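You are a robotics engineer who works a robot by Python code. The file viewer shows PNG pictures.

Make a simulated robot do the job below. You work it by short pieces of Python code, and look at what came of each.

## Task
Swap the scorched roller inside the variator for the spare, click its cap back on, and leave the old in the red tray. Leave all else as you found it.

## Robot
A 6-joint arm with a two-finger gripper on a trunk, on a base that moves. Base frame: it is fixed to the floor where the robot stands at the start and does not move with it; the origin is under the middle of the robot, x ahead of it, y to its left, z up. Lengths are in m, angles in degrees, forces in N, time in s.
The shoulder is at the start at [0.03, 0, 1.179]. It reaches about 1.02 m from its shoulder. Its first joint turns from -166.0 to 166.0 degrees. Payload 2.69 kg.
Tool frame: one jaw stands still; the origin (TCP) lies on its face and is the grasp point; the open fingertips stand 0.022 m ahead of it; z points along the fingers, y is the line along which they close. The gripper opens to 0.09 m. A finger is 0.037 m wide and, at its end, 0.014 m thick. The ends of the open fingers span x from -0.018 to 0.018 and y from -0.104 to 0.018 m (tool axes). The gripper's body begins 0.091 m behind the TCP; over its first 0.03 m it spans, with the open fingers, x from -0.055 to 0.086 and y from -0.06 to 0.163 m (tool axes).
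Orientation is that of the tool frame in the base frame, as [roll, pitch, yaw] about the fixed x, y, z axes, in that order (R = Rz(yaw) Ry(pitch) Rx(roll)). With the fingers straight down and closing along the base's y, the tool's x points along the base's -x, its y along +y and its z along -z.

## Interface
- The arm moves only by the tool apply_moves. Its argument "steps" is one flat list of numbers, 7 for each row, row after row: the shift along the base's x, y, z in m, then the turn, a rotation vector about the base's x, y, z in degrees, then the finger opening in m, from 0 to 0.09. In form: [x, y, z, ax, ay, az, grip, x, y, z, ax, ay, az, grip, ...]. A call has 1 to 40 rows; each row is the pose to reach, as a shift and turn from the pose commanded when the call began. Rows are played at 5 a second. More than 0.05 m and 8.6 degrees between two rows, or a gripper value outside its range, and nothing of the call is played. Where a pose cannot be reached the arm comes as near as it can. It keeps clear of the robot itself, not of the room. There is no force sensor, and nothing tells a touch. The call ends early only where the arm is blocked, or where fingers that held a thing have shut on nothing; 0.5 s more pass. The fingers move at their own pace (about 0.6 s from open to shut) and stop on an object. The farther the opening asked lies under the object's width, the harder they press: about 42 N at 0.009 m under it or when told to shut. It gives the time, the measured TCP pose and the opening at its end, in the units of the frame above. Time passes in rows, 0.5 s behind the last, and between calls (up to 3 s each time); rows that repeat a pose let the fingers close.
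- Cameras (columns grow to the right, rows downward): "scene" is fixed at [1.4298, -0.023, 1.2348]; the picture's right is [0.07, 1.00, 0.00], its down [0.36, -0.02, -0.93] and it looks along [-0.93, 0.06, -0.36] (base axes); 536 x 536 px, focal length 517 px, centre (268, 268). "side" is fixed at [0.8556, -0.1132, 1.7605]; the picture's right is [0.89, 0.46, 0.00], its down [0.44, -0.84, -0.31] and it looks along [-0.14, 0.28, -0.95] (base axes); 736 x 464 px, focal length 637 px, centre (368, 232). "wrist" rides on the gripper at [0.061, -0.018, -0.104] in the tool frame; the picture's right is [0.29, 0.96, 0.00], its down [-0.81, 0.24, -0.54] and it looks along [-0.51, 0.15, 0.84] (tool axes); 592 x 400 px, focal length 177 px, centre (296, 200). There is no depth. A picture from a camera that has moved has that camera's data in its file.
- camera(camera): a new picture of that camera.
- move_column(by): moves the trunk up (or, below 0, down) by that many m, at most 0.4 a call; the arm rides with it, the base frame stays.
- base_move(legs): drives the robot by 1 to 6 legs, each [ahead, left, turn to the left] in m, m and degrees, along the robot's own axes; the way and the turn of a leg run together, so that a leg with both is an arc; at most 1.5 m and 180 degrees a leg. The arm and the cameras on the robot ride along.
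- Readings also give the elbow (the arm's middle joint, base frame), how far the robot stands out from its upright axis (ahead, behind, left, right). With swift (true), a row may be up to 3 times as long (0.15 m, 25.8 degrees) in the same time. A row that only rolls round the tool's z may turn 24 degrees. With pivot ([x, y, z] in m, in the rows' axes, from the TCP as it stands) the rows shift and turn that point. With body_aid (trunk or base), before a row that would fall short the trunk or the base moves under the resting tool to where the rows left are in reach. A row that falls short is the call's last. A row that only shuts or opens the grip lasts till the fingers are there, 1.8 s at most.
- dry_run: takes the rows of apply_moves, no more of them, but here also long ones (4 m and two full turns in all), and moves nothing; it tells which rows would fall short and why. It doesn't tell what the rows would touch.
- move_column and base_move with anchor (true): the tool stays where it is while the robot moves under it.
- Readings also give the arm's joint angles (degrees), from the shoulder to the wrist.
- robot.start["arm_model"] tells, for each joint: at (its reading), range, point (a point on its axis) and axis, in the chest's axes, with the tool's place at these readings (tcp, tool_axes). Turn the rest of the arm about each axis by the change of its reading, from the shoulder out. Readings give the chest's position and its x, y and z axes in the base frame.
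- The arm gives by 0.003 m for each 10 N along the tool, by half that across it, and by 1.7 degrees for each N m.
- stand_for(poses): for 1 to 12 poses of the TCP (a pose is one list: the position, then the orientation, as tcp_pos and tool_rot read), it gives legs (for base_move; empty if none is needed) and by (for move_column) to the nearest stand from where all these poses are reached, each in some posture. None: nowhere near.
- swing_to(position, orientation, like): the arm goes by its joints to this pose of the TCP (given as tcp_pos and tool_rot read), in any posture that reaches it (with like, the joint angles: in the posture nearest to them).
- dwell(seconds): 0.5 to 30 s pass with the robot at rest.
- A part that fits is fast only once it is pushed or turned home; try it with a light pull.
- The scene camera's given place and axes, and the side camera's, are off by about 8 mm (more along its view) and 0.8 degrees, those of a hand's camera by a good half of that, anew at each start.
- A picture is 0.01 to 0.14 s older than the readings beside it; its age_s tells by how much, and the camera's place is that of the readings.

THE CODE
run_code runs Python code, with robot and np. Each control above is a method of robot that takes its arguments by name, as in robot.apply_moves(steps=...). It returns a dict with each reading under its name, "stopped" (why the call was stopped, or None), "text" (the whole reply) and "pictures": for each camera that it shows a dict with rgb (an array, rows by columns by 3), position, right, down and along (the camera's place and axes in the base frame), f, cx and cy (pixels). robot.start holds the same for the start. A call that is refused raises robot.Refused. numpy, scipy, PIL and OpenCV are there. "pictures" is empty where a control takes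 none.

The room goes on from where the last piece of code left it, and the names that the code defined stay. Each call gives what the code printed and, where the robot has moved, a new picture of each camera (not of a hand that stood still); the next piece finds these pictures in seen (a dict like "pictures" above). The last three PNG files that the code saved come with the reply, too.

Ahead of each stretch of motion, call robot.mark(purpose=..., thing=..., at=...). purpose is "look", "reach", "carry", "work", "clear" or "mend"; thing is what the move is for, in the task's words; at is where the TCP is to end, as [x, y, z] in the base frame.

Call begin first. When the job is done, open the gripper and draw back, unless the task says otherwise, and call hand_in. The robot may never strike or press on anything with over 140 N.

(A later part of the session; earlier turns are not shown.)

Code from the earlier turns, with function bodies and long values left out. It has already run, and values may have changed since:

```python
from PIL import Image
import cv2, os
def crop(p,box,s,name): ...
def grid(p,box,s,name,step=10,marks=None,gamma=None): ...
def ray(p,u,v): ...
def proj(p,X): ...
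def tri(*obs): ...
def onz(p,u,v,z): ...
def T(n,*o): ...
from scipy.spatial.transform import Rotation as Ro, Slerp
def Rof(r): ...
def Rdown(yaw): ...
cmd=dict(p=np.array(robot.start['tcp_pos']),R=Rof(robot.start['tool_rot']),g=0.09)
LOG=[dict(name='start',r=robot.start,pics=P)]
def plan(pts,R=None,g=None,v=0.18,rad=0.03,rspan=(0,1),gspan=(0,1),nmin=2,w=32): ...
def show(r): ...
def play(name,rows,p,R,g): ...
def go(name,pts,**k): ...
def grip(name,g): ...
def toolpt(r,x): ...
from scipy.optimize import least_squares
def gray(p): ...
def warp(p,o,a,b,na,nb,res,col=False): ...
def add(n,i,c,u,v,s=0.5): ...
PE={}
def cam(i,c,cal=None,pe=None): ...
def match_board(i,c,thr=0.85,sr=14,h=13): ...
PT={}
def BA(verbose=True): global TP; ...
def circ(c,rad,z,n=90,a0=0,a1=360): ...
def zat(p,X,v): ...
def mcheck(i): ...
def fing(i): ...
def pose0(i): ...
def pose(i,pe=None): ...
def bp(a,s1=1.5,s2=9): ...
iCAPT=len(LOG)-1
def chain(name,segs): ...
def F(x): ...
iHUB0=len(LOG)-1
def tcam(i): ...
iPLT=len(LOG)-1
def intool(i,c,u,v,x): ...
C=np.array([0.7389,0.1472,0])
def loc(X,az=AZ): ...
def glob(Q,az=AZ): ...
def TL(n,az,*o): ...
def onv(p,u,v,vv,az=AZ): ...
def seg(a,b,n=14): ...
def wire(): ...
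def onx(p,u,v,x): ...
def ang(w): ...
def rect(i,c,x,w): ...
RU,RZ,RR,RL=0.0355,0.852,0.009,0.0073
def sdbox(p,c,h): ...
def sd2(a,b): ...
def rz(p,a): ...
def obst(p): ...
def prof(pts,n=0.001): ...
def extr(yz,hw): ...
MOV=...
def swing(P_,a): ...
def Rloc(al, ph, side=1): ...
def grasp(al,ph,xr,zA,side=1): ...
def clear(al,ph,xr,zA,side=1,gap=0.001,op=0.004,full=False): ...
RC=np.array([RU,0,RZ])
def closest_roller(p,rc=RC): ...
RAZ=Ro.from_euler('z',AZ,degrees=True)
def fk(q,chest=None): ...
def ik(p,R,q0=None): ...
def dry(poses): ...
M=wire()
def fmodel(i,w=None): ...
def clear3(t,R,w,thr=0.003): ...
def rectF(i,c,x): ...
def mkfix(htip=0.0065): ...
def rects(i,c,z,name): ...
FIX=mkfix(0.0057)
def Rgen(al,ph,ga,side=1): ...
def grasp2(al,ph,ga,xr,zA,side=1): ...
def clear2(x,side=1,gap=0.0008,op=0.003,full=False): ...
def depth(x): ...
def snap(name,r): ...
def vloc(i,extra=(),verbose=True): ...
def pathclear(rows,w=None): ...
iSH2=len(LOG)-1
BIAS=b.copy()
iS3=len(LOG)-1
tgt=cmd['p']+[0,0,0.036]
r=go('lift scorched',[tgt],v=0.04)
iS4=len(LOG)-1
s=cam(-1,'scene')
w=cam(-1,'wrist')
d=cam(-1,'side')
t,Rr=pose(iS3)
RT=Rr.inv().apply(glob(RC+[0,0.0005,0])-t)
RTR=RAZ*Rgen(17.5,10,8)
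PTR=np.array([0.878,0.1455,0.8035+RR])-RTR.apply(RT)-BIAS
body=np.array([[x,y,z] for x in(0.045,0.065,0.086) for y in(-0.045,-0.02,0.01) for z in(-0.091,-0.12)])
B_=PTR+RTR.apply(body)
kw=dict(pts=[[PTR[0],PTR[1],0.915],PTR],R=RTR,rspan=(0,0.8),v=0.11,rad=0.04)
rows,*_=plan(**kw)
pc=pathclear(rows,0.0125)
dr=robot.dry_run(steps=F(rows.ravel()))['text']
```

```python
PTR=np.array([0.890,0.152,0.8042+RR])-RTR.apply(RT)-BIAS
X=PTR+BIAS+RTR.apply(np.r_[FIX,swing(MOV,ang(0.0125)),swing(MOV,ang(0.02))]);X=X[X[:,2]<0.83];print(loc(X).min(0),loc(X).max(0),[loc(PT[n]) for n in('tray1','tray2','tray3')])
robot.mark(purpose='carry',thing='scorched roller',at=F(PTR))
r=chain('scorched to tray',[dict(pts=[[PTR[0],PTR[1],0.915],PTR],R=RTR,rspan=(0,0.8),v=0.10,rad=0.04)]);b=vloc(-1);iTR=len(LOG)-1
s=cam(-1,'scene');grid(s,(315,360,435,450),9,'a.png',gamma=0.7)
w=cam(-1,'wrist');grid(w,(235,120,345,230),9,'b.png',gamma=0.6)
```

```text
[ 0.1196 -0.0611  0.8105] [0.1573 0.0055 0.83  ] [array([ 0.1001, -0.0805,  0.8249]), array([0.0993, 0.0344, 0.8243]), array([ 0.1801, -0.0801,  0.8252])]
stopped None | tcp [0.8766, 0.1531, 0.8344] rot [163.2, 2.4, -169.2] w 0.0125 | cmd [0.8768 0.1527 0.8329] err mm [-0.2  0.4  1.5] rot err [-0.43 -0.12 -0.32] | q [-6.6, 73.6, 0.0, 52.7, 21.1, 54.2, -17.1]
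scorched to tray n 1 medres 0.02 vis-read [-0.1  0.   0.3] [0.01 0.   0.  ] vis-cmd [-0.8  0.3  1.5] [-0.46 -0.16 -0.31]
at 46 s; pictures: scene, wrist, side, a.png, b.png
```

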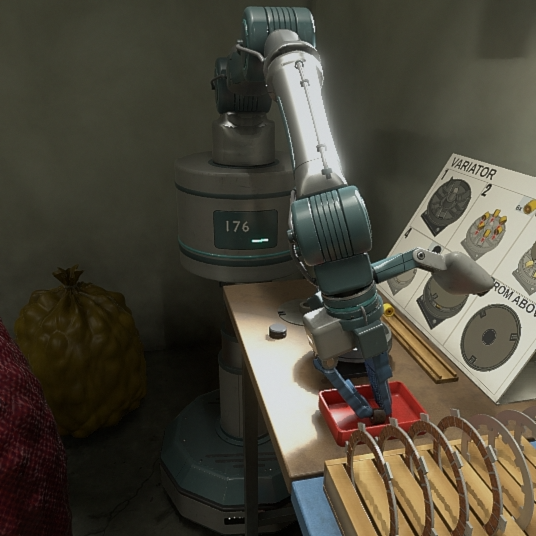

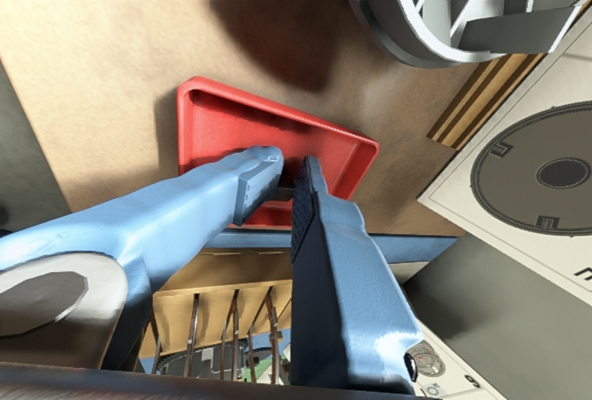

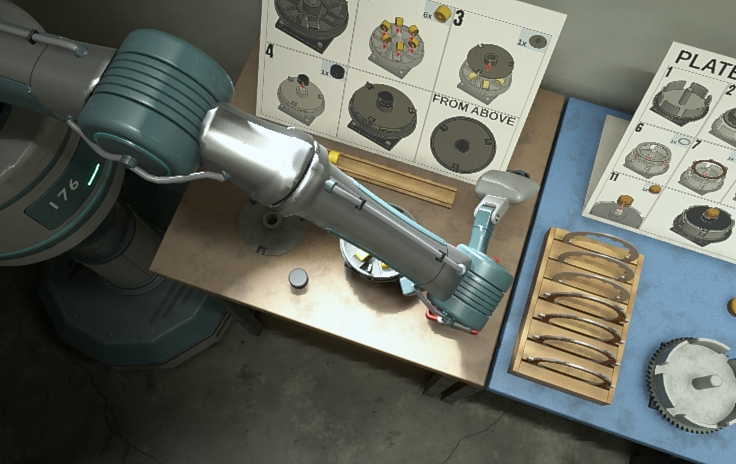

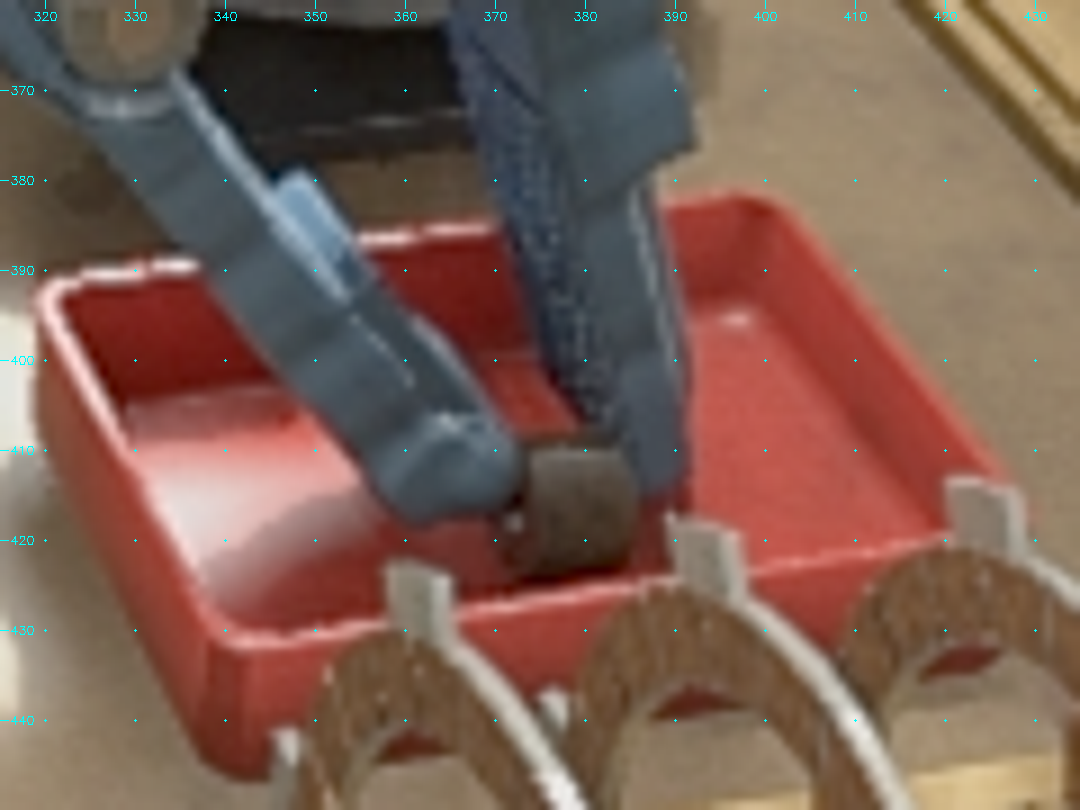

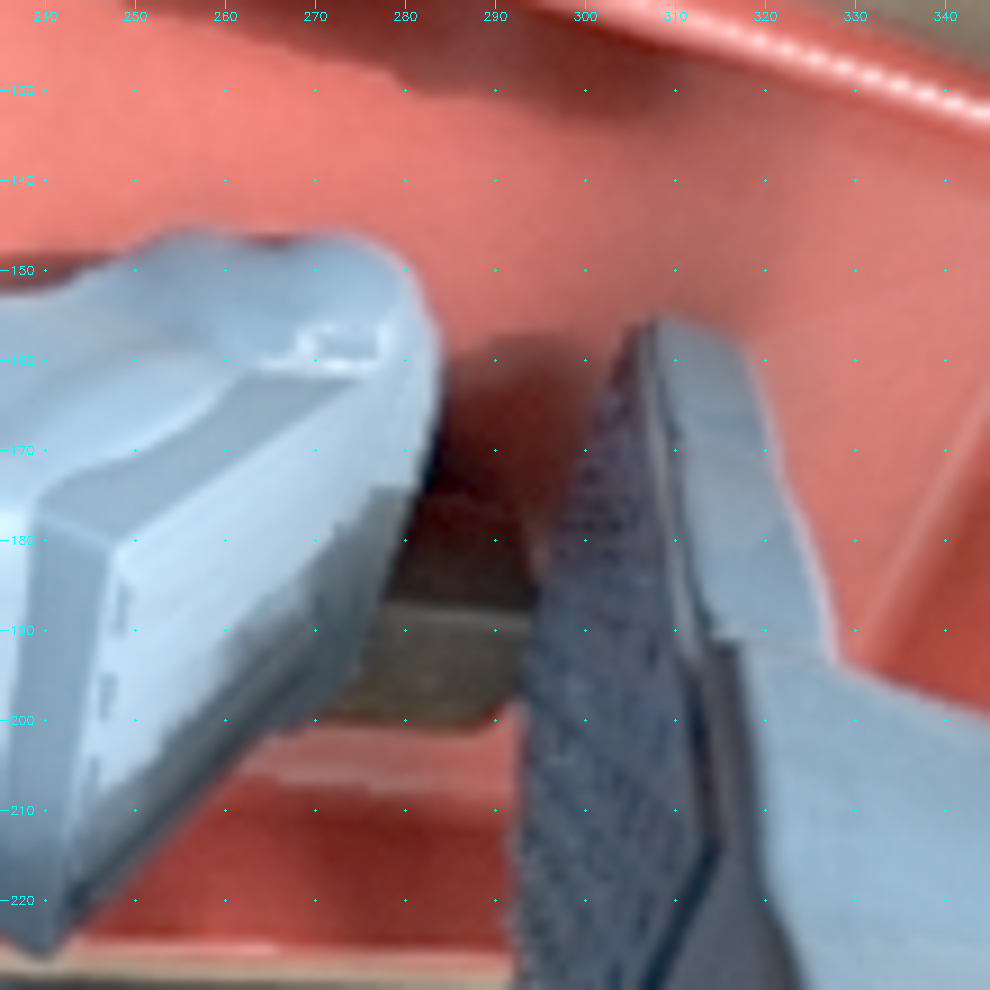

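```python
s=cam(0,'scene');d=cam(0,'side')
e1=tri((s,441,376.5),(d,452,205))[0];e2=tri((s,455.3,374.2),(d,456.7,189.3))[0];print('strip ends',e1,e2)
a1=onz(d,317.5,160,e1[2]);a2=onz(d,322.8,147.8,e1[2]);print(a1,a2,np.degrees(np.arctan2(*(e1-a1)[1::-1])),np.degrees(np.arctan2(*(e2-a2)[1::-1])))
BP=np.array([PT[n] for n in PT if n[0]=='b' and n!='basec']);bc=BP.mean(0);bnrm=np.linalg.svd(BP-bc)[2][2];bnrm*=np.sign(bnrm[2]);print('board',bc,bnrm,'spare dist',(PT['spare']-bc)@bnrm)
SP=PT['spare'].copy();SAZ=8.7
def rollw(c,az,rr=RR,rl=RL):
    t=np.linspace(0,2*np.pi,36);return c+Ro.from_euler('z',az,degrees=True).apply(np.vstack([np.c_[np.full(36,sg*rl),rr*np.cos(t),rr*np.sin(t)] for sg in(-1,1)]))
def multi(views,X,Mk,half,name,gamma=0.8,size=330,ncol=4):
    ims=[]
    for i,c in views:
        p=cam(i,c);u,v=proj(p,X);dist=(X-p['position'])@p['along'];h=int(half*p['f']/dist*(1.3 if c=='wrist' else 1))+1
        grid(p,(int(u)-h,int(v)-h,int(u)+h,int(v)+h),size/(2*h),'/tmp/t.bmp',step=1000,marks=None if Mk is None else proj(p,Mk),gamma=gamma);ims.append(np.array(Image.open('/tmp/t.bmp').resize((size,size))))
    while len(ims)%ncol: ims.append(ims[0]*0)
    Image.fromarray(np.vstack([np.hstack(ims[k:k+ncol]) for k in range(0,len(ims),ncol)])).save(name)
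SV=[(0,'scene'),(0,'side'),(1,'wrist'),(iHUB0,'wrist'),(iCAPT,'wrist'),(iPLT,'wrist'),(iSH2,'wrist'),(0,'wrist')]
multi(SV,SP,rollw(SP,SAZ),0.022,'a.png')
print(SP)
```

```text
strip ends [0.8074 0.2639 0.8132] [0.802  0.2893 0.8132]
[0.58   0.2306 0.8132] [0.577  0.2538 0.8132] 8.315963170022682 8.97074368863323
board [0.6799 0.3541 0.9119] [ 0.1322 -0.856   0.4999] spare dist 0.036738300596939645
[0.6027 0.2452 0.8194]
at 46 s; pictures: a.png
```

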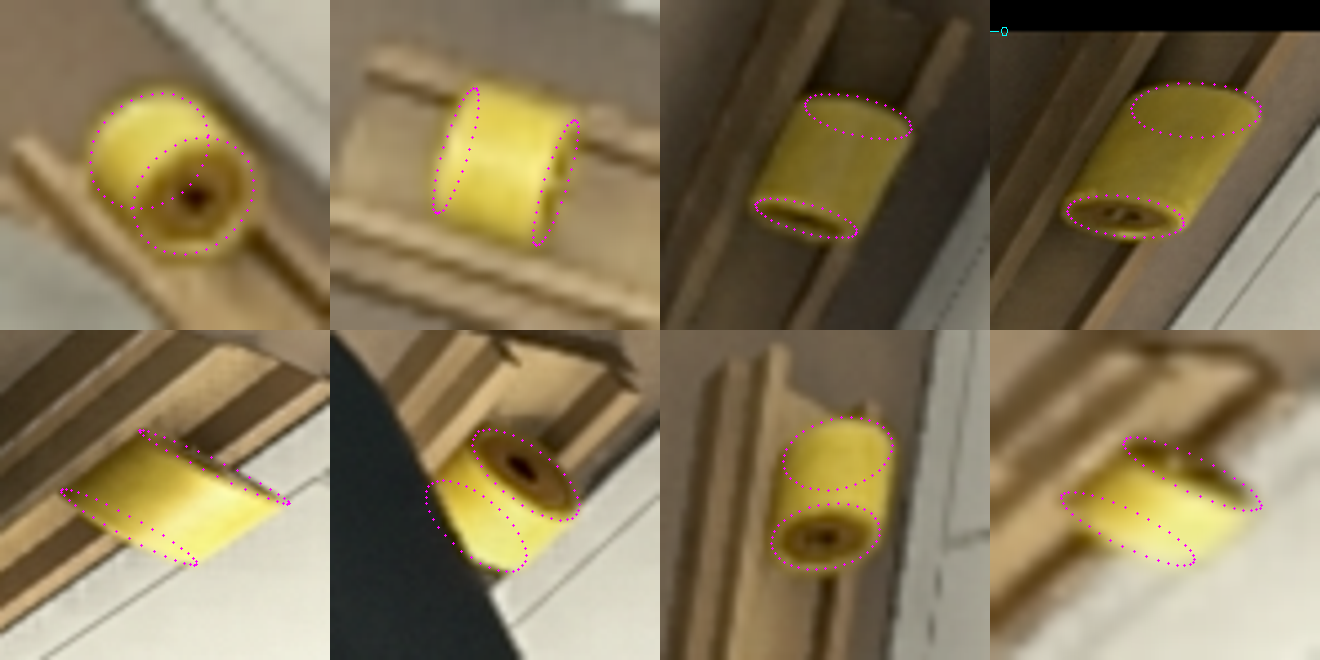

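```python
RSZ=Ro.from_euler('z',SAZ+90,degrees=True)
RS=RSZ*Rgen(17.5,8,8)
RTS=np.array([-0.0117,-0.0102,0.0193])
PS=SP-RS.apply(RTS)
BOX=np.array([[x,y,z] for x in(-0.06,0.086) for y in(-0.06,0.165) for z in(-0.091,-0.16)]+[[x,y,0.02] for x in(-0.018,0.018) for y in(-0.04,0.018)])
def bodyclear(rows):
    o=[]
    for q in rows:
        Rr=Ro.from_rotvec(q[3:6],degrees=True)*cmd['R'];t=cmd['p']+q[:3]
        X=t+Rr.apply(np.r_[body,FIX,swing(MOV,ang(q[6]))]);rr=np.hypot(*(X-C)[:,:2].T)
        o.append((round(float(((t+Rr.apply(BOX)-bc)@bnrm).min()),3),round(float(min(sd2(rr-0.063,X[:,2]-0.872).min(),sd2(rr-0.01,X[:,2]-0.886).min())),3)))
    return o
p1=cmd['p']+RAZ.apply([0,0.0015,0])
robot.mark(purpose='clear',thing='scorched roller',at=F(p1))
r=chain('release scorched',[dict(hold=1,g=0.021,p=cmd['p']+[0,0,-0.0004]),dict(hold=1,p=p1)])
tgt=PS+RSZ.apply([0,0.002,0.022])-[0,0.0003,0.001]
kw=dict(pts=[[p1[0],p1[1],0.955],[tgt[0],tgt[1],0.955],tgt],R=RS,rspan=(0.12,0.82),v=0.17,rad=[0.06,0.05],w=40)
rows,*_=plan(**kw);bcz=bodyclear(rows);dr=robot.dry_run(steps=F(rows.ravel()))['text'];print(len(rows),bcz,dr,ik(tgt,RS,[-25,50,0,90,0,60,-80]))
if np.min(bcz)>0.02 and 'every row' in dr:
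    robot.mark(purpose='reach',thing='spare roller',at=F(tgt))
    r=chain('above spare',[kw]);b=vloc(-1);iSP0=len(LOG)-1
    w=cam(-1,'wrist');grid(w,(235,120,345,230),9,'b.png',gamma=0.7,marks=proj(w,rollw(SP,SAZ,0.0095,0.00775)))
    d=cam(-1,'side');grid(d,(330,190,510,345),6,'c.png')
```

```text
stopped None | tcp [0.8762, 0.1541, 0.834] rot [163.2, 2.4, -169.2] w 0.0204 | cmd [0.8766 0.1542 0.8329] err mm [-0.4 -0.1  1.1] rot err [-0.43 -0.12 -0.32] | q [-6.7, 73.6, 0.0, 52.7, 21.0, 54.1, -17.0]
24 [(0.113, 0.044), (0.116, 0.051), (0.122, 0.059), (0.129, 0.059), (0.138, 0.059), (0.144, 0.059), (0.15, 0.063), (0.151, 0.065), (0.147, 0.063), (0.139, 0.06), (0.133, 0.055), (0.13, 0.049), (0.128, 0.047), (0.122, 0.054), (0.114, 0.059), (0.104, 0.064), (0.089, 0.07), (0.074, 0.071), (0.062, 0.066), (0.053, 0.06), (0.046, 0.056), (0.041, 0.054), (0.037, 0.054), (0.036, 0.054)] every row is in reach (array([-25.3,  52.4,   0. ,  97.7,   6.4,  46.6, -80.9]), np.float64(0.0))
stopped None | tcp [0.5983, 0.2329, 0.8626] rot [162.8, 0.3, -79.1] w 0.0204 | cmd [0.5991 0.2322 0.8617] err mm [-0.8  0.7  0.9] rot err [-0.04 -0.13 -0.2 ] | q [-25.4, 51.9, 0.0, 98.3, 6.6, 46.3, -80.8]
above spare n 2 medres 0.1 vis-read [-0.7 -0.5  1.3] [ 0.01 -0.01  0.01] vis-cmd [-1.3 -0.5  2.1] [ 0.08 -0.11 -0.23]
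at 52 s; pictures: scene, wrist, side, b.png, c.png
```

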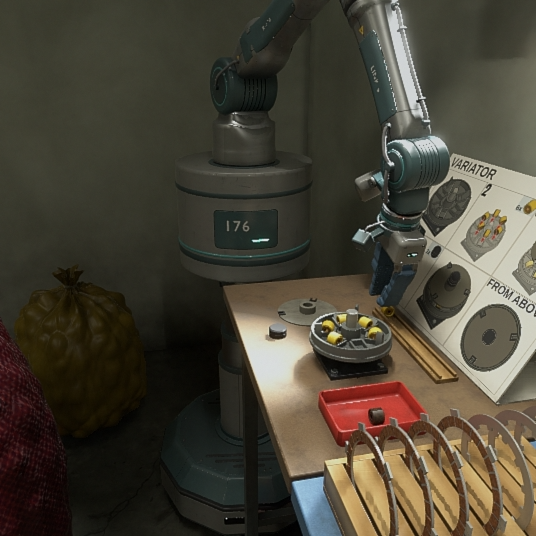

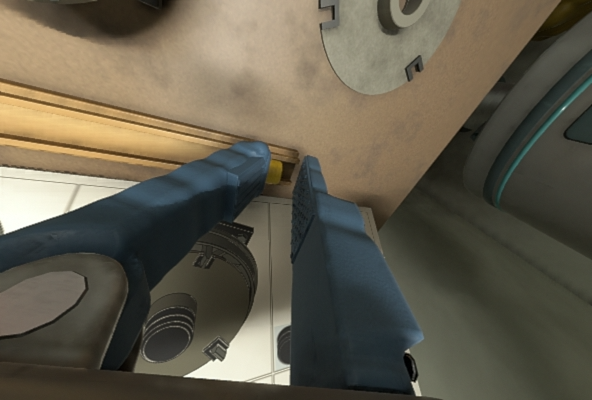

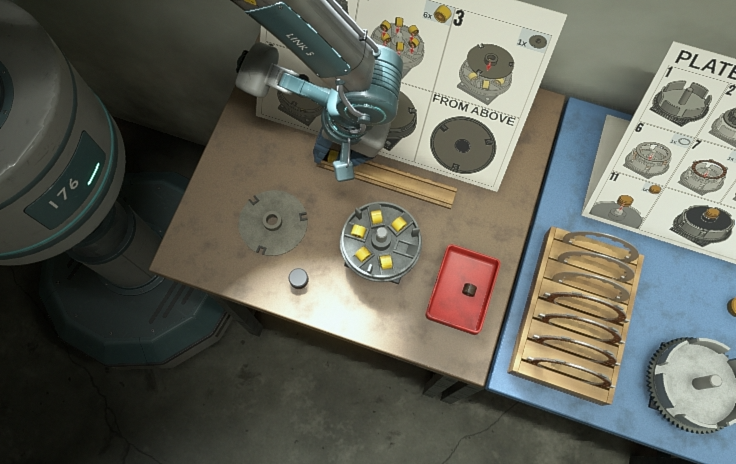

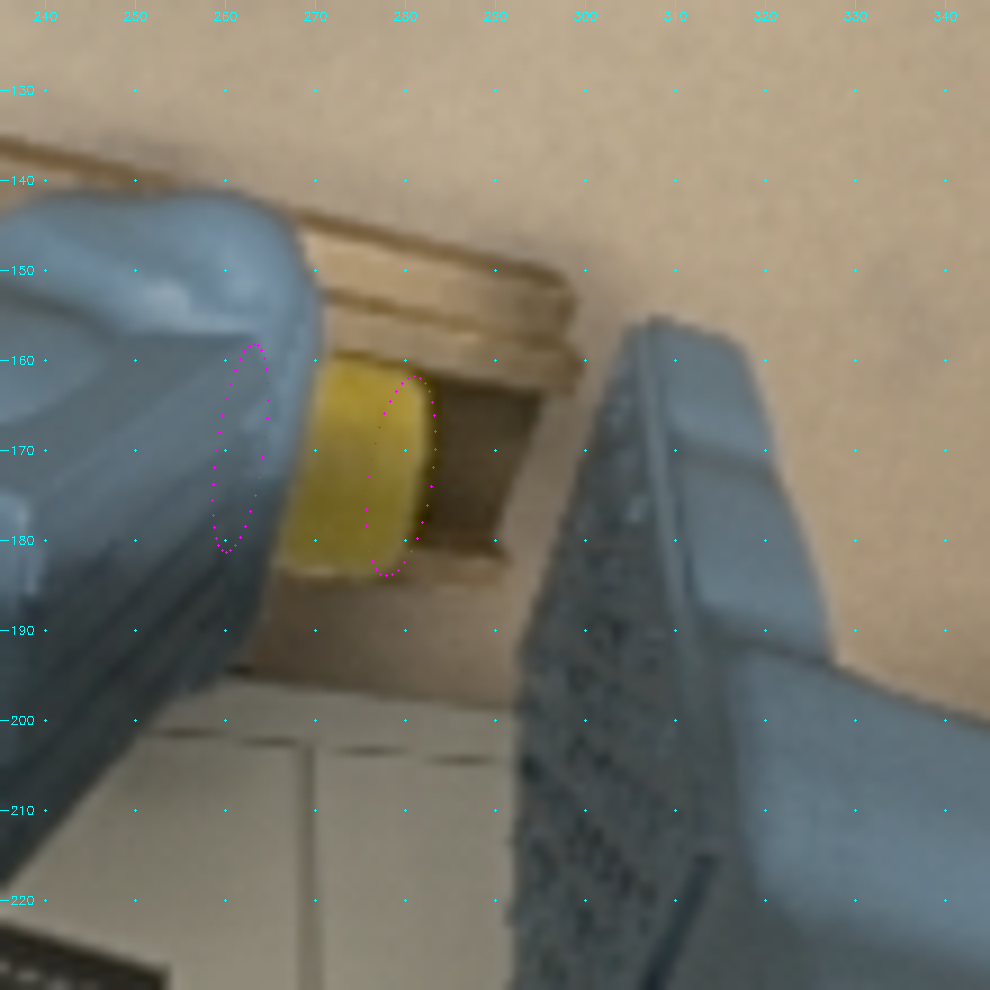

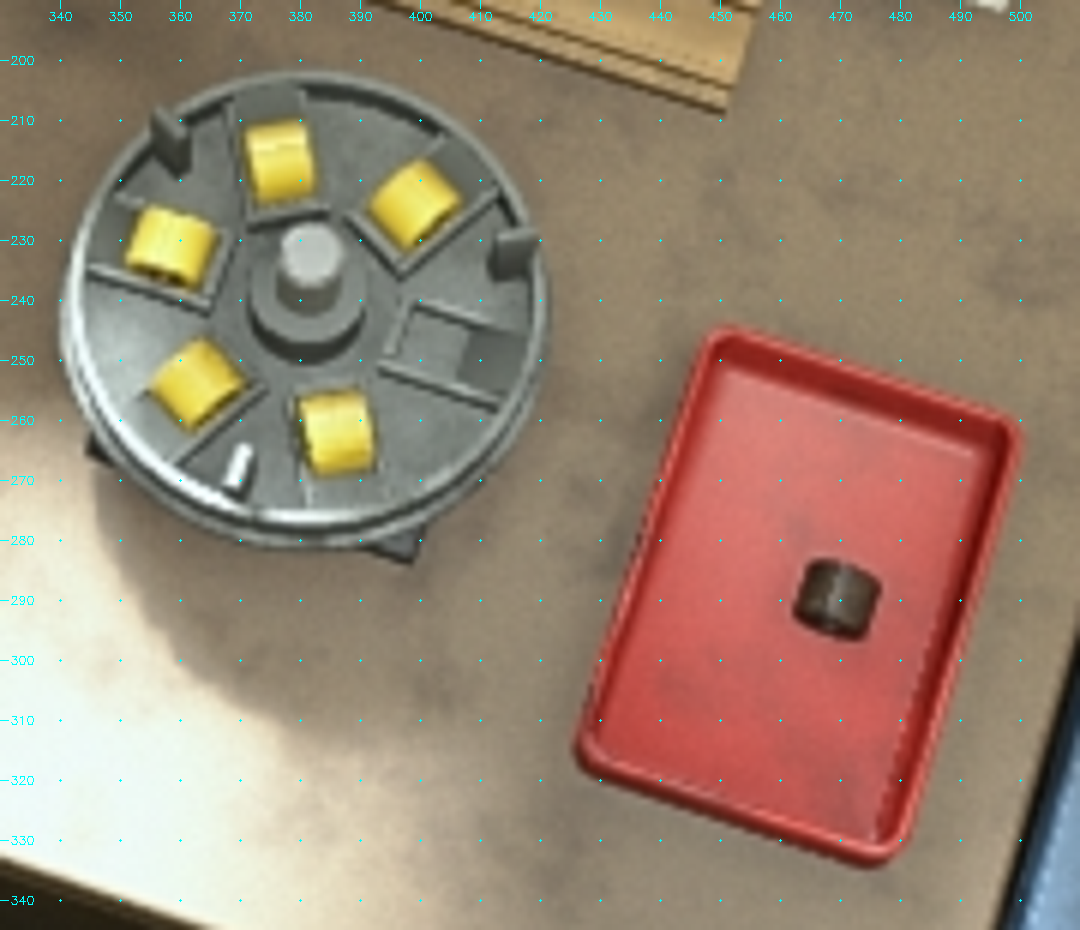

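```python
BS=np.array([-0.0013,-0.0003,0.0014])
tgt=PS+RSZ.apply([0,0.0013,0])-BS
X=PS+RS.apply(np.r_[FIX,swing(MOV,ang(0.0204)),swing(MOV,ang(0.013))]);print('lowest finger',X[:,2].min())
robot.mark(purpose='reach',thing='spare roller',at=F(tgt))
r=go('at spare',[tgt],v=0.035);b=vloc(-1);iSP1=len(LOG)-1
w=cam(-1,'wrist');grid(w,(235,120,345,230),9,'b.png',gamma=0.7,marks=proj(w,rollw(SP,SAZ,0.0095,0.00775)))
d=cam(-1,'side');grid(d,(305,125,365,185),15,'c.png',gamma=0.7,marks=proj(d,fmodel(-1)))
s=cam(-1,'scene');grid(s,(355,275,415,335),15,'a.png',gamma=0.7,marks=proj(s,fmodel(-1)))
```

```text
lowest finger 0.8173187969248232
stopped None | tcp [0.6, 0.2336, 0.8405] rot [162.8, 0.5, -79.1] w 0.0204 | cmd [0.6011 0.2329 0.8393] err mm [-1.1  0.7  1.2] rot err [ 0.16 -0.1  -0.2 ] | q [-25.4, 54.7, 0.0, 97.0, 6.7, 44.9, -81.1]
at spare n 1 medres 0.03 vis-read [-0.7  0.1  0.4] [ 0. -0.  0.] vis-cmd [-1.2  0.6  1.5] [ 0.14 -0.11 -0.15]
at 53 s; pictures: scene, wrist, side, b.png, c.png, a.png
```

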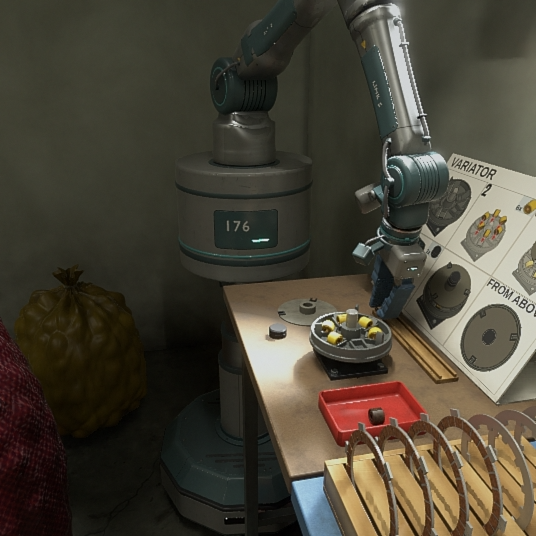

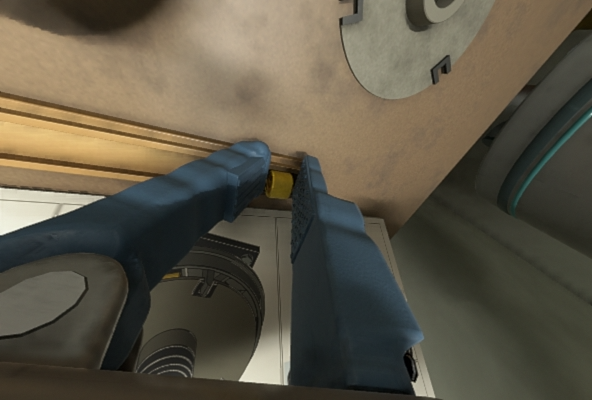

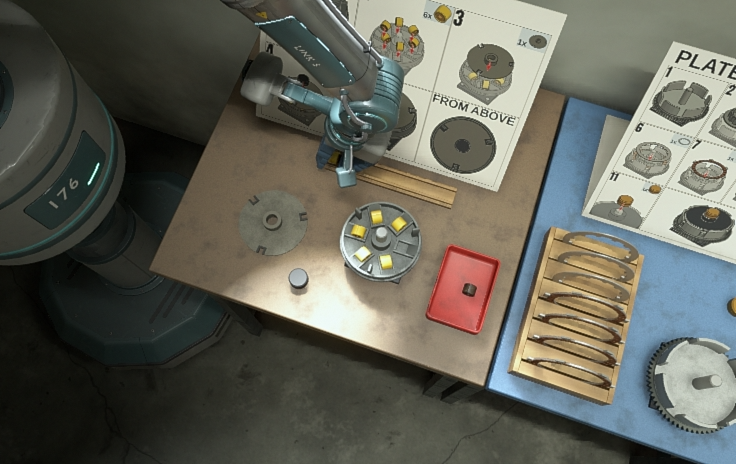

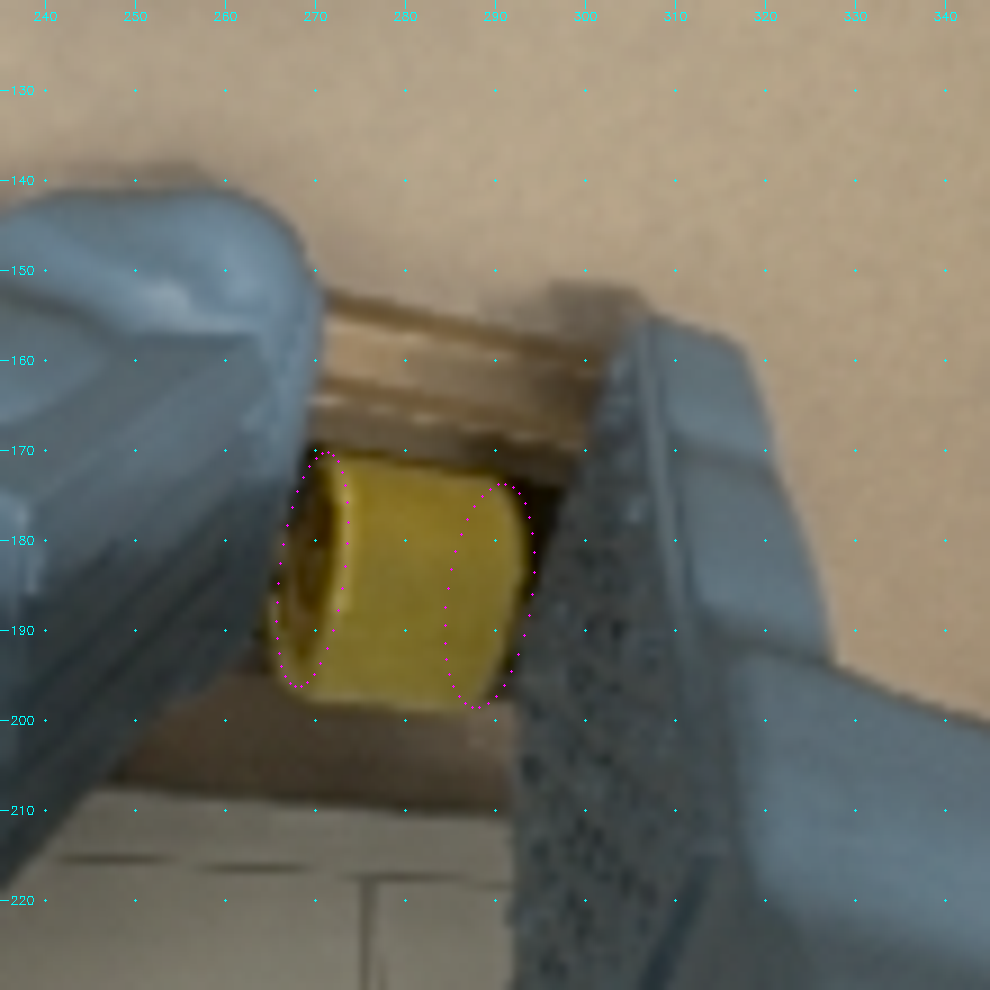

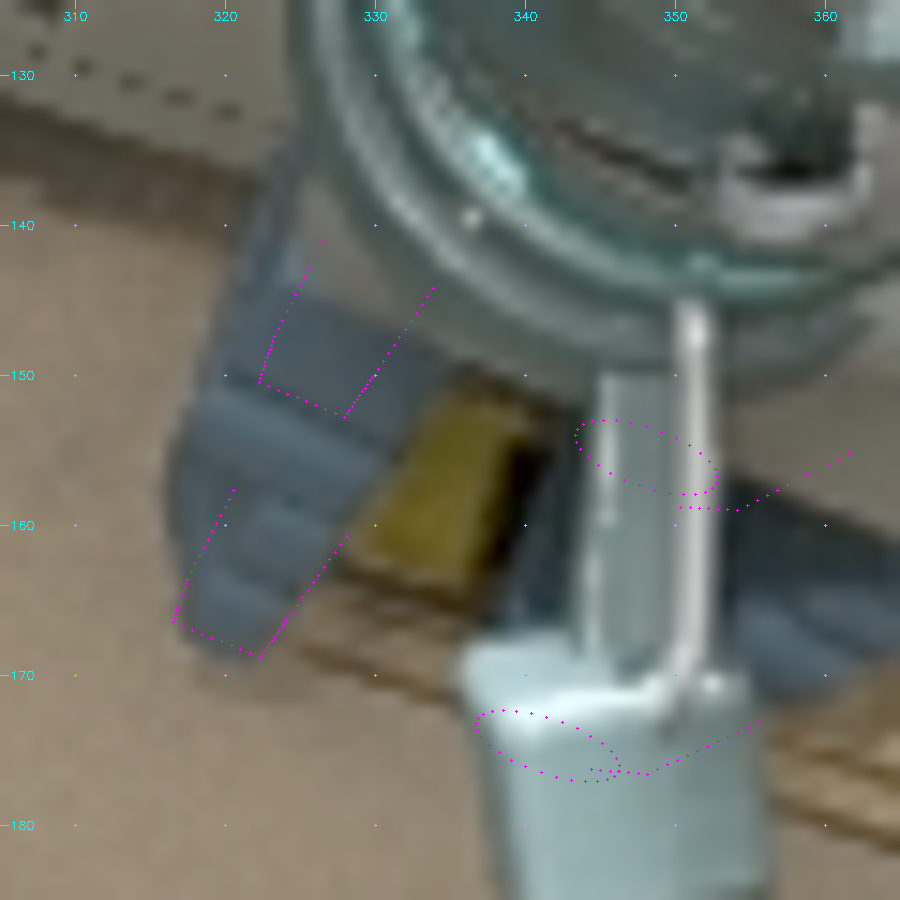

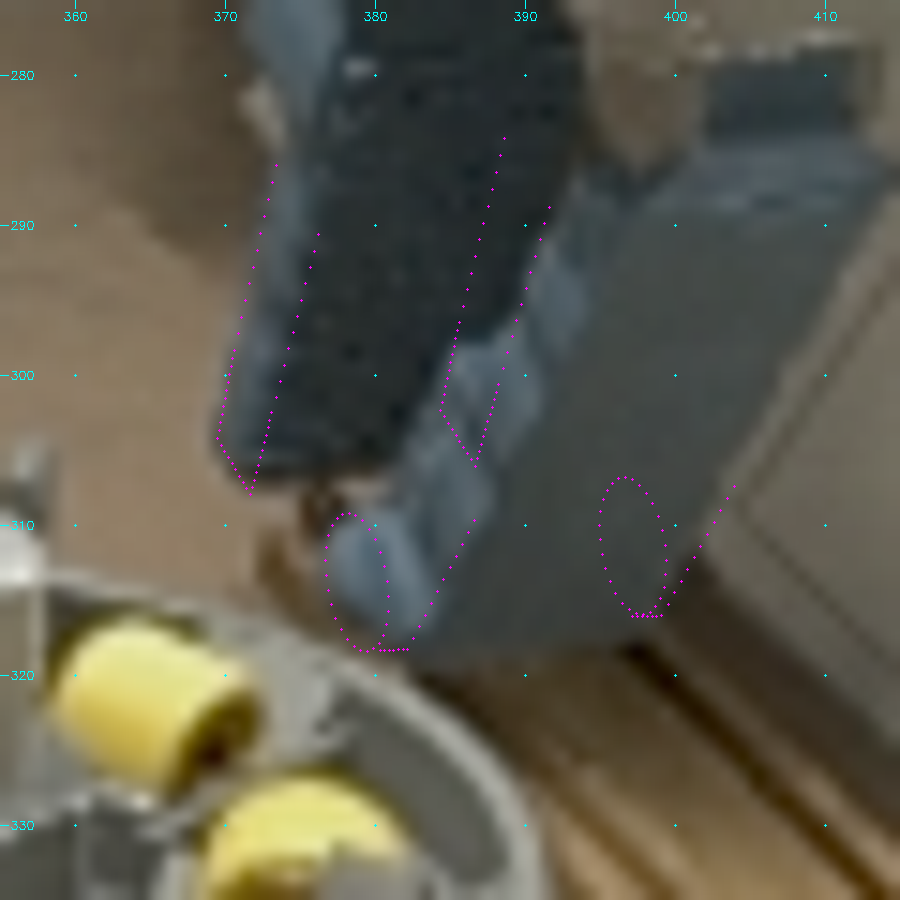

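```python
t,Rr=pose(-1);print(Rr.inv().apply(SP-t))
tgt=cmd['p']+RSZ.apply([-0.0007,-0.0016,-0.0002])
robot.mark(purpose='reach',thing='spare roller',at=F(tgt))
r=chain('grip spare',[dict(hold=1,p=tgt,g=0.016),dict(hold=3,g=0.007)]);iSP2=len(LOG)-1
w=cam(-1,'wrist');grid(w,(235,120,345,230),9,'b.png',gamma=0.7)
```

```text
[-0.0107 -0.0112  0.0191]
stopped None | tcp [0.6008, 0.2329, 0.8417] rot [163.0, 0.4, -79.1] w 0.0112 | cmd [0.6028 0.2325 0.8391] err mm [-2.   0.4  2.6] rot err [ 0.1  -0.31 -0.2 ] | q [-25.4, 54.7, 0.0, 96.8, 6.4, 44.9, -80.9]
at 55 s; pictures: scene, wrist, side, b.png
```

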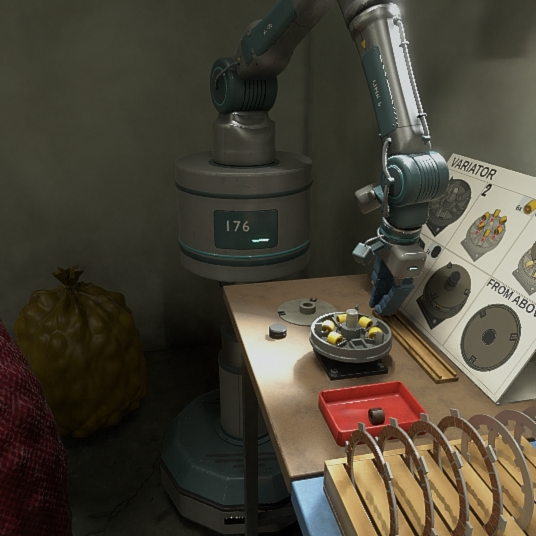

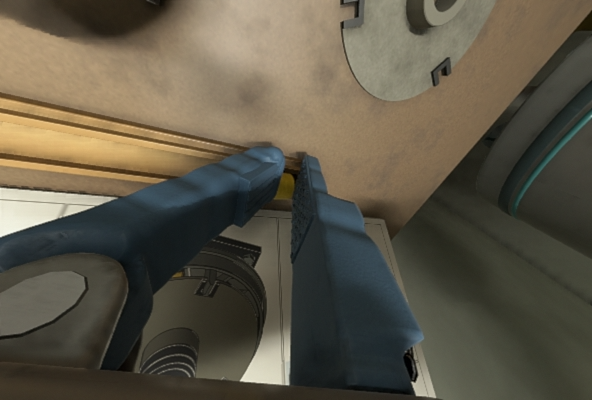

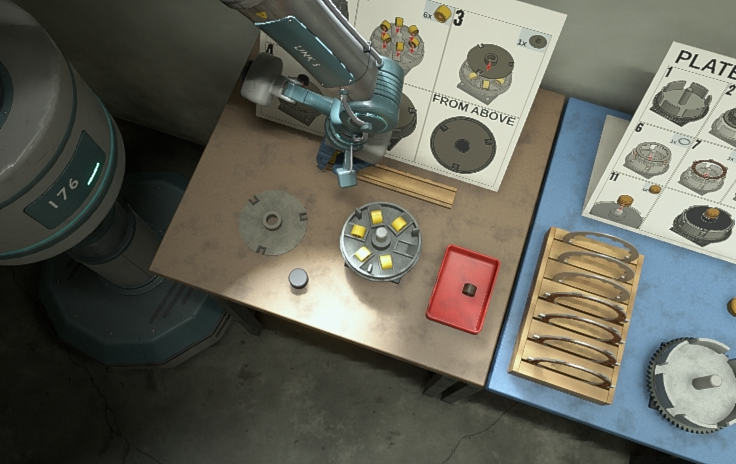

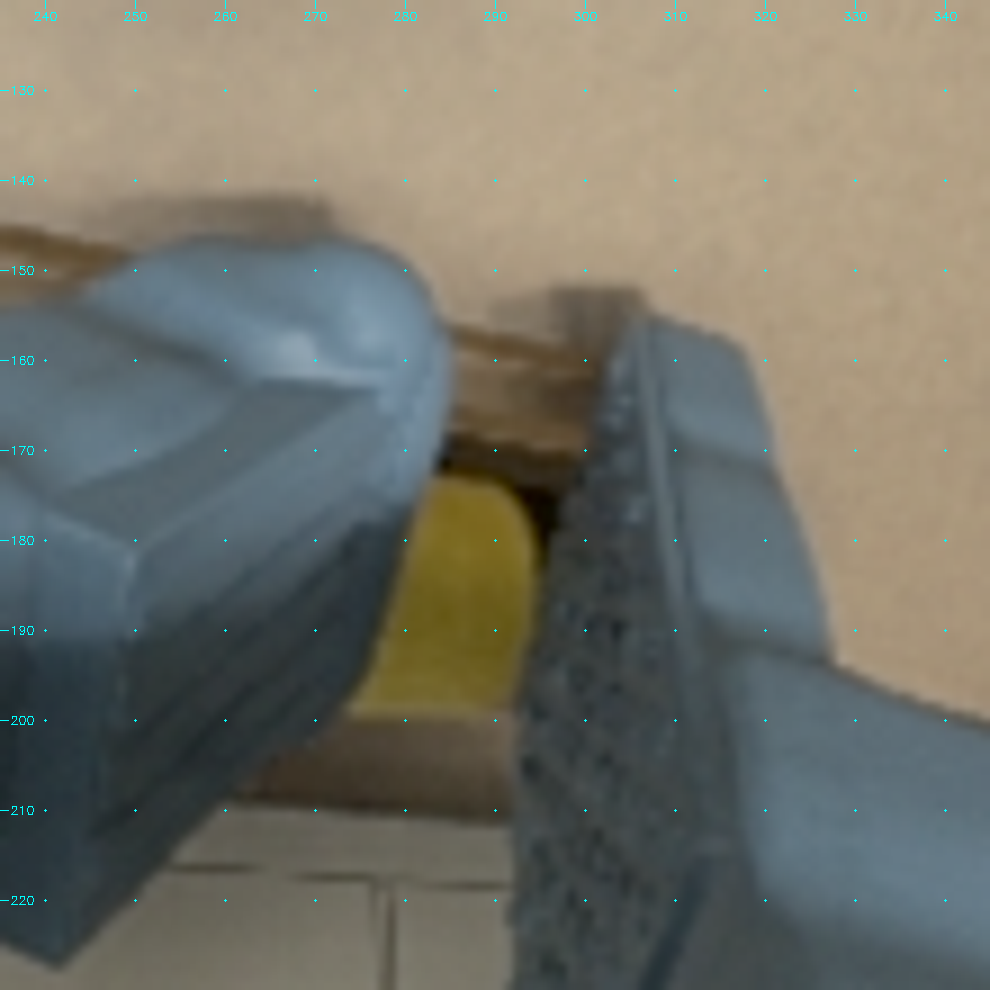

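```python
def relmove(i,j,pts):
    a=np.asarray(LOG[i]['pics']['wrist']['rgb']).astype(np.uint8);b_=np.asarray(LOG[j]['pics']['wrist']['rgb']).astype(np.uint8)
    ga=cv2.cvtColor(a,cv2.COLOR_RGB2GRAY);gb=cv2.cvtColor(b_,cv2.COLOR_RGB2GRAY);gb=np.clip(gb*ga.mean()/gb.mean(),0,255).astype(np.uint8)
    U=np.array([p[:2] for p in pts],np.float32);V2,st,er=cv2.calcOpticalFlowPyrLK(ga,gb,U-0.5,None,winSize=(15,15),maxLevel=1);V2=V2+0.5
    p=cam(i,'wrist');X=[]
    for u,v,z in pts:
        if z=='b': o,d=ray(p,u,v);X.append(o+d*((bc-o)@bnrm)/(d@bnrm))
        else: X.append(onz(p,u,v,z))
    e0=PE.get(i,np.zeros(6))
    s=least_squares(lambda e:np.r_[(proj(cam(i,'wrist',None,{i:e0+e}),np.array(X))-V2).ravel()/0.2,e[3:]/0.005],np.zeros(6),loss='soft_l1',x_scale=0.001)
    print('moved',np.round(s.x[:3]*1000,2),np.round(np.degrees(s.x[3:]),2),'cmd',np.round((LOG[j]['cmd']['p']-LOG[i]['cmd']['p'])*1000,2),'res',np.round(np.abs(s.fun).max()*0.2,2))
relmove(iSP1,iSP2,[(275.5,215.7,'b'),(203,288,'b'),(240,240,'b'),(172,275,'b'),(180,350,'b'),(441,70,0.804),(352,20,0.804),(430,15,0.815),(386,235,0.8),(402,282,'b')])
ims=[]
for i in(iSP1,iSP2,iS4):
    grid(cam(i,'wrist'),(255,160,305,210),9,'/tmp/t.bmp',gamma=0.5,step=5);ims.append(np.array(Image.open('/tmp/t.bmp')))
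Image.fromarray(np.hstack(ims)).save('a.png')
multi([(0,'side'),(iSP1,'side'),(iSP2,'side')],SP,None,0.03,'b.png',gamma=0.6,size=450,ncol=3)
```

```text
moved [ 1.67 -0.39  0.47] [-0.17 -0.44 -0.05] cmd [ 1.69 -0.45 -0.2 ] res 10.48
at 55 s; pictures: a.png, b.png
```

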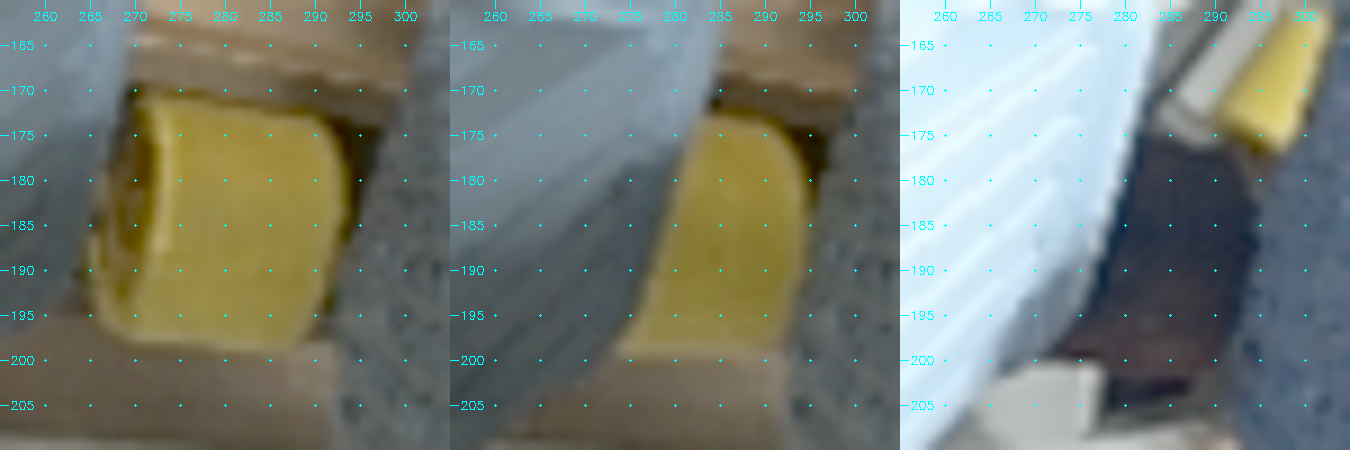

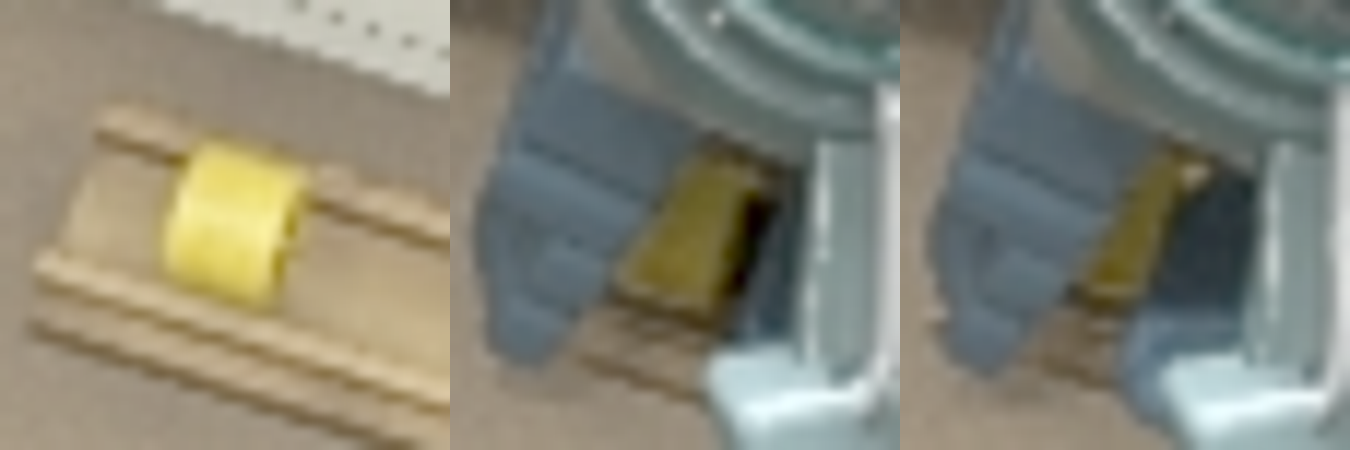

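```python
tgt=cmd['p']+[0,0,0.014]
robot.mark(purpose='carry',thing='spare roller',at=F(tgt))
r=go('lift spare',[tgt],v=0.025);iSP3=len(LOG)-1
ims=[]
for i in(iSP1,iSP2,iSP3):
    grid(cam(i,'wrist'),(255,160,305,210),9,'/tmp/t.bmp',gamma=0.6,step=5);ims.append(np.array(Image.open('/tmp/t.bmp')))
Image.fromarray(np.hstack(ims)).save('a.png')
multi([(iSP3,'side'),(iSP3,'scene')],SP+[0,0,0.01],None,0.035,'b.png',gamma=0.6,size=600,ncol=2)
```

```text
stopped stopped in row 4: the held thing left the tool; the commanded pose is now the measured one | tcp [0.6028, 0.2335, 0.8485] rot [162.9, 0.4, -79.0] w 0.0061 | cmd [0.6028 0.2325 0.8531] err mm [ 0.   1.  -4.6] rot err [ 0.08 -0.21 -0.1 ] | q [-25.4, 53.9, 0.0, 97.0, 6.4, 45.6, -80.8]
clock: 55.8
tcp_pos: [0.6028, 0.2335, 0.8485]
tool_rot: [162.9, 0.4, -79.0]
width: 0.0061
joint angles: [-25.4, 53.9, 0.0, 97.0, 6.4, 45.6, -80.8]
elbow: [0.4744, 0.1506, 1.3895]
joints allow a turn about the tool's z of: [250.0, -90.0]
trunk travel left (down, up): [-0.248, 0.292]
robot x, y, heading: [0.1282, -0.0012, 0.2]
stands out: [0.606, 0.27, 0.299, 0.27]
chest position: [0.1293, 0.002, 1.1792]
chest axes: [[1.0, 0.0, -0.0032], [0.0, 1.0, -0.0014], [0.0032, 0.0014, 1.0]]
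stopped in row 4: the held thing left the tool; the commanded pose is now the measured one
at 56 s; pictures: scene, wrist, side, a.png, b.png
```

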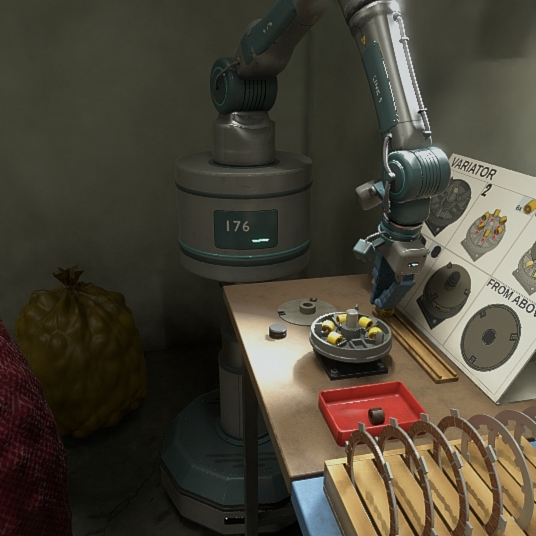

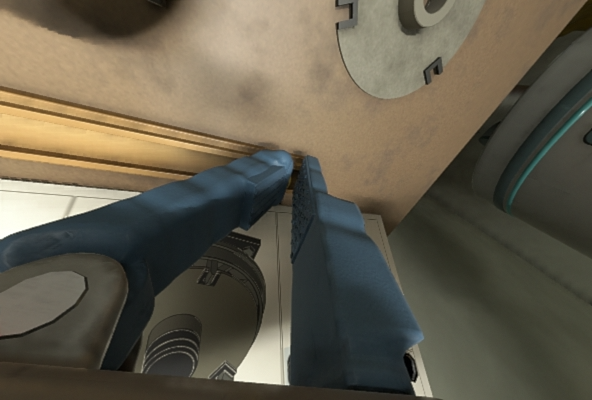

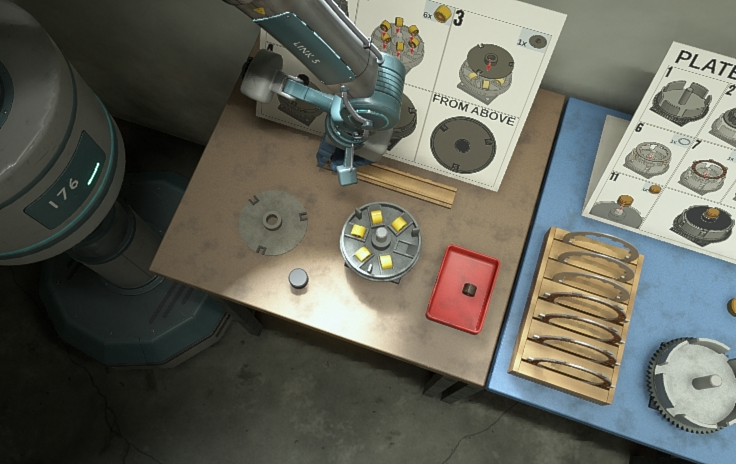

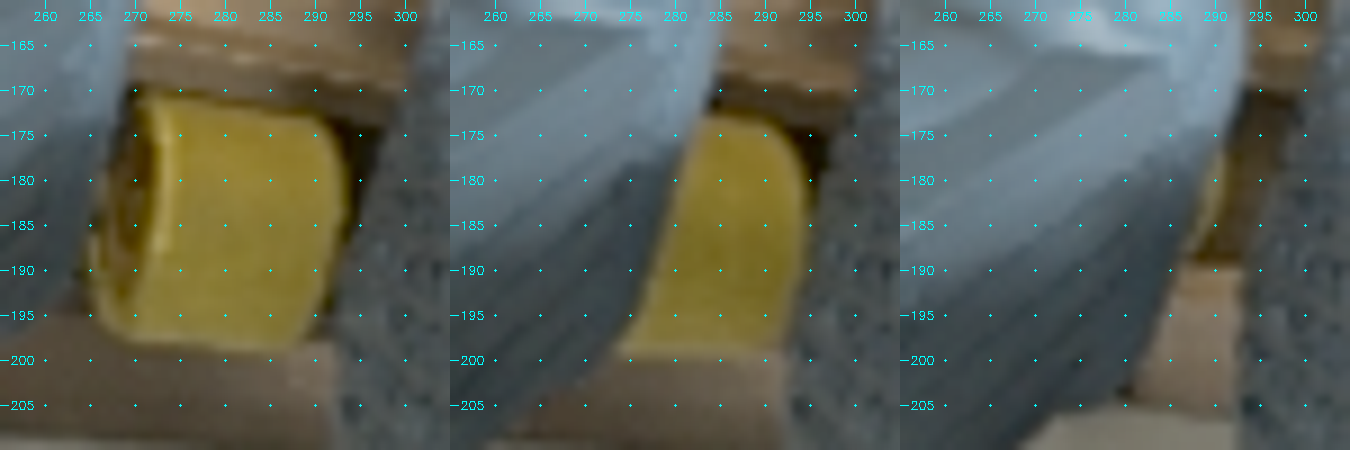

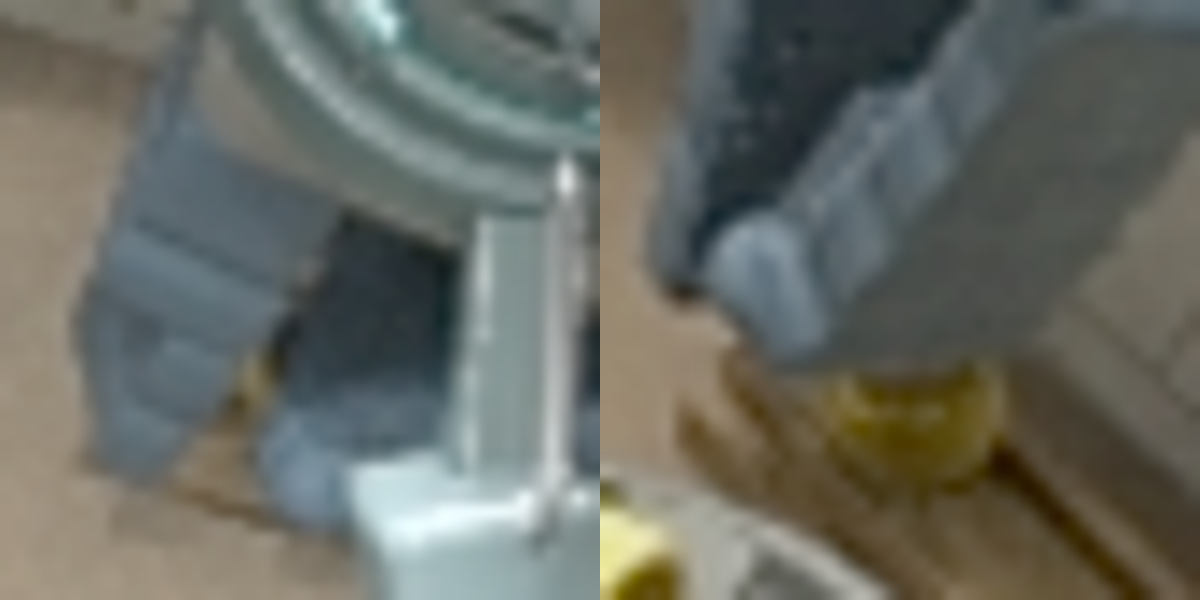

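```python
cmd.update(p=np.array(r['tcp_pos']),R=Rof(r['tool_rot']))
print(pose(-1)[0])
multi([(0,'scene'),(iSP0,'scene'),(iSP3,'scene')],SP,None,0.03,'a.png',gamma=0.55,size=480,ncol=3)
multi([(iSP3,'scene'),(iSP3,'side'),(iSP3,'wrist')],SP,rollw(SP,SAZ,0.0095,0.00775),0.025,'b.png',gamma=0.55,size=480,ncol=3)
```

```text
[0.6033 0.2338 0.8484]
at 56 s; pictures: a.png, b.png
```

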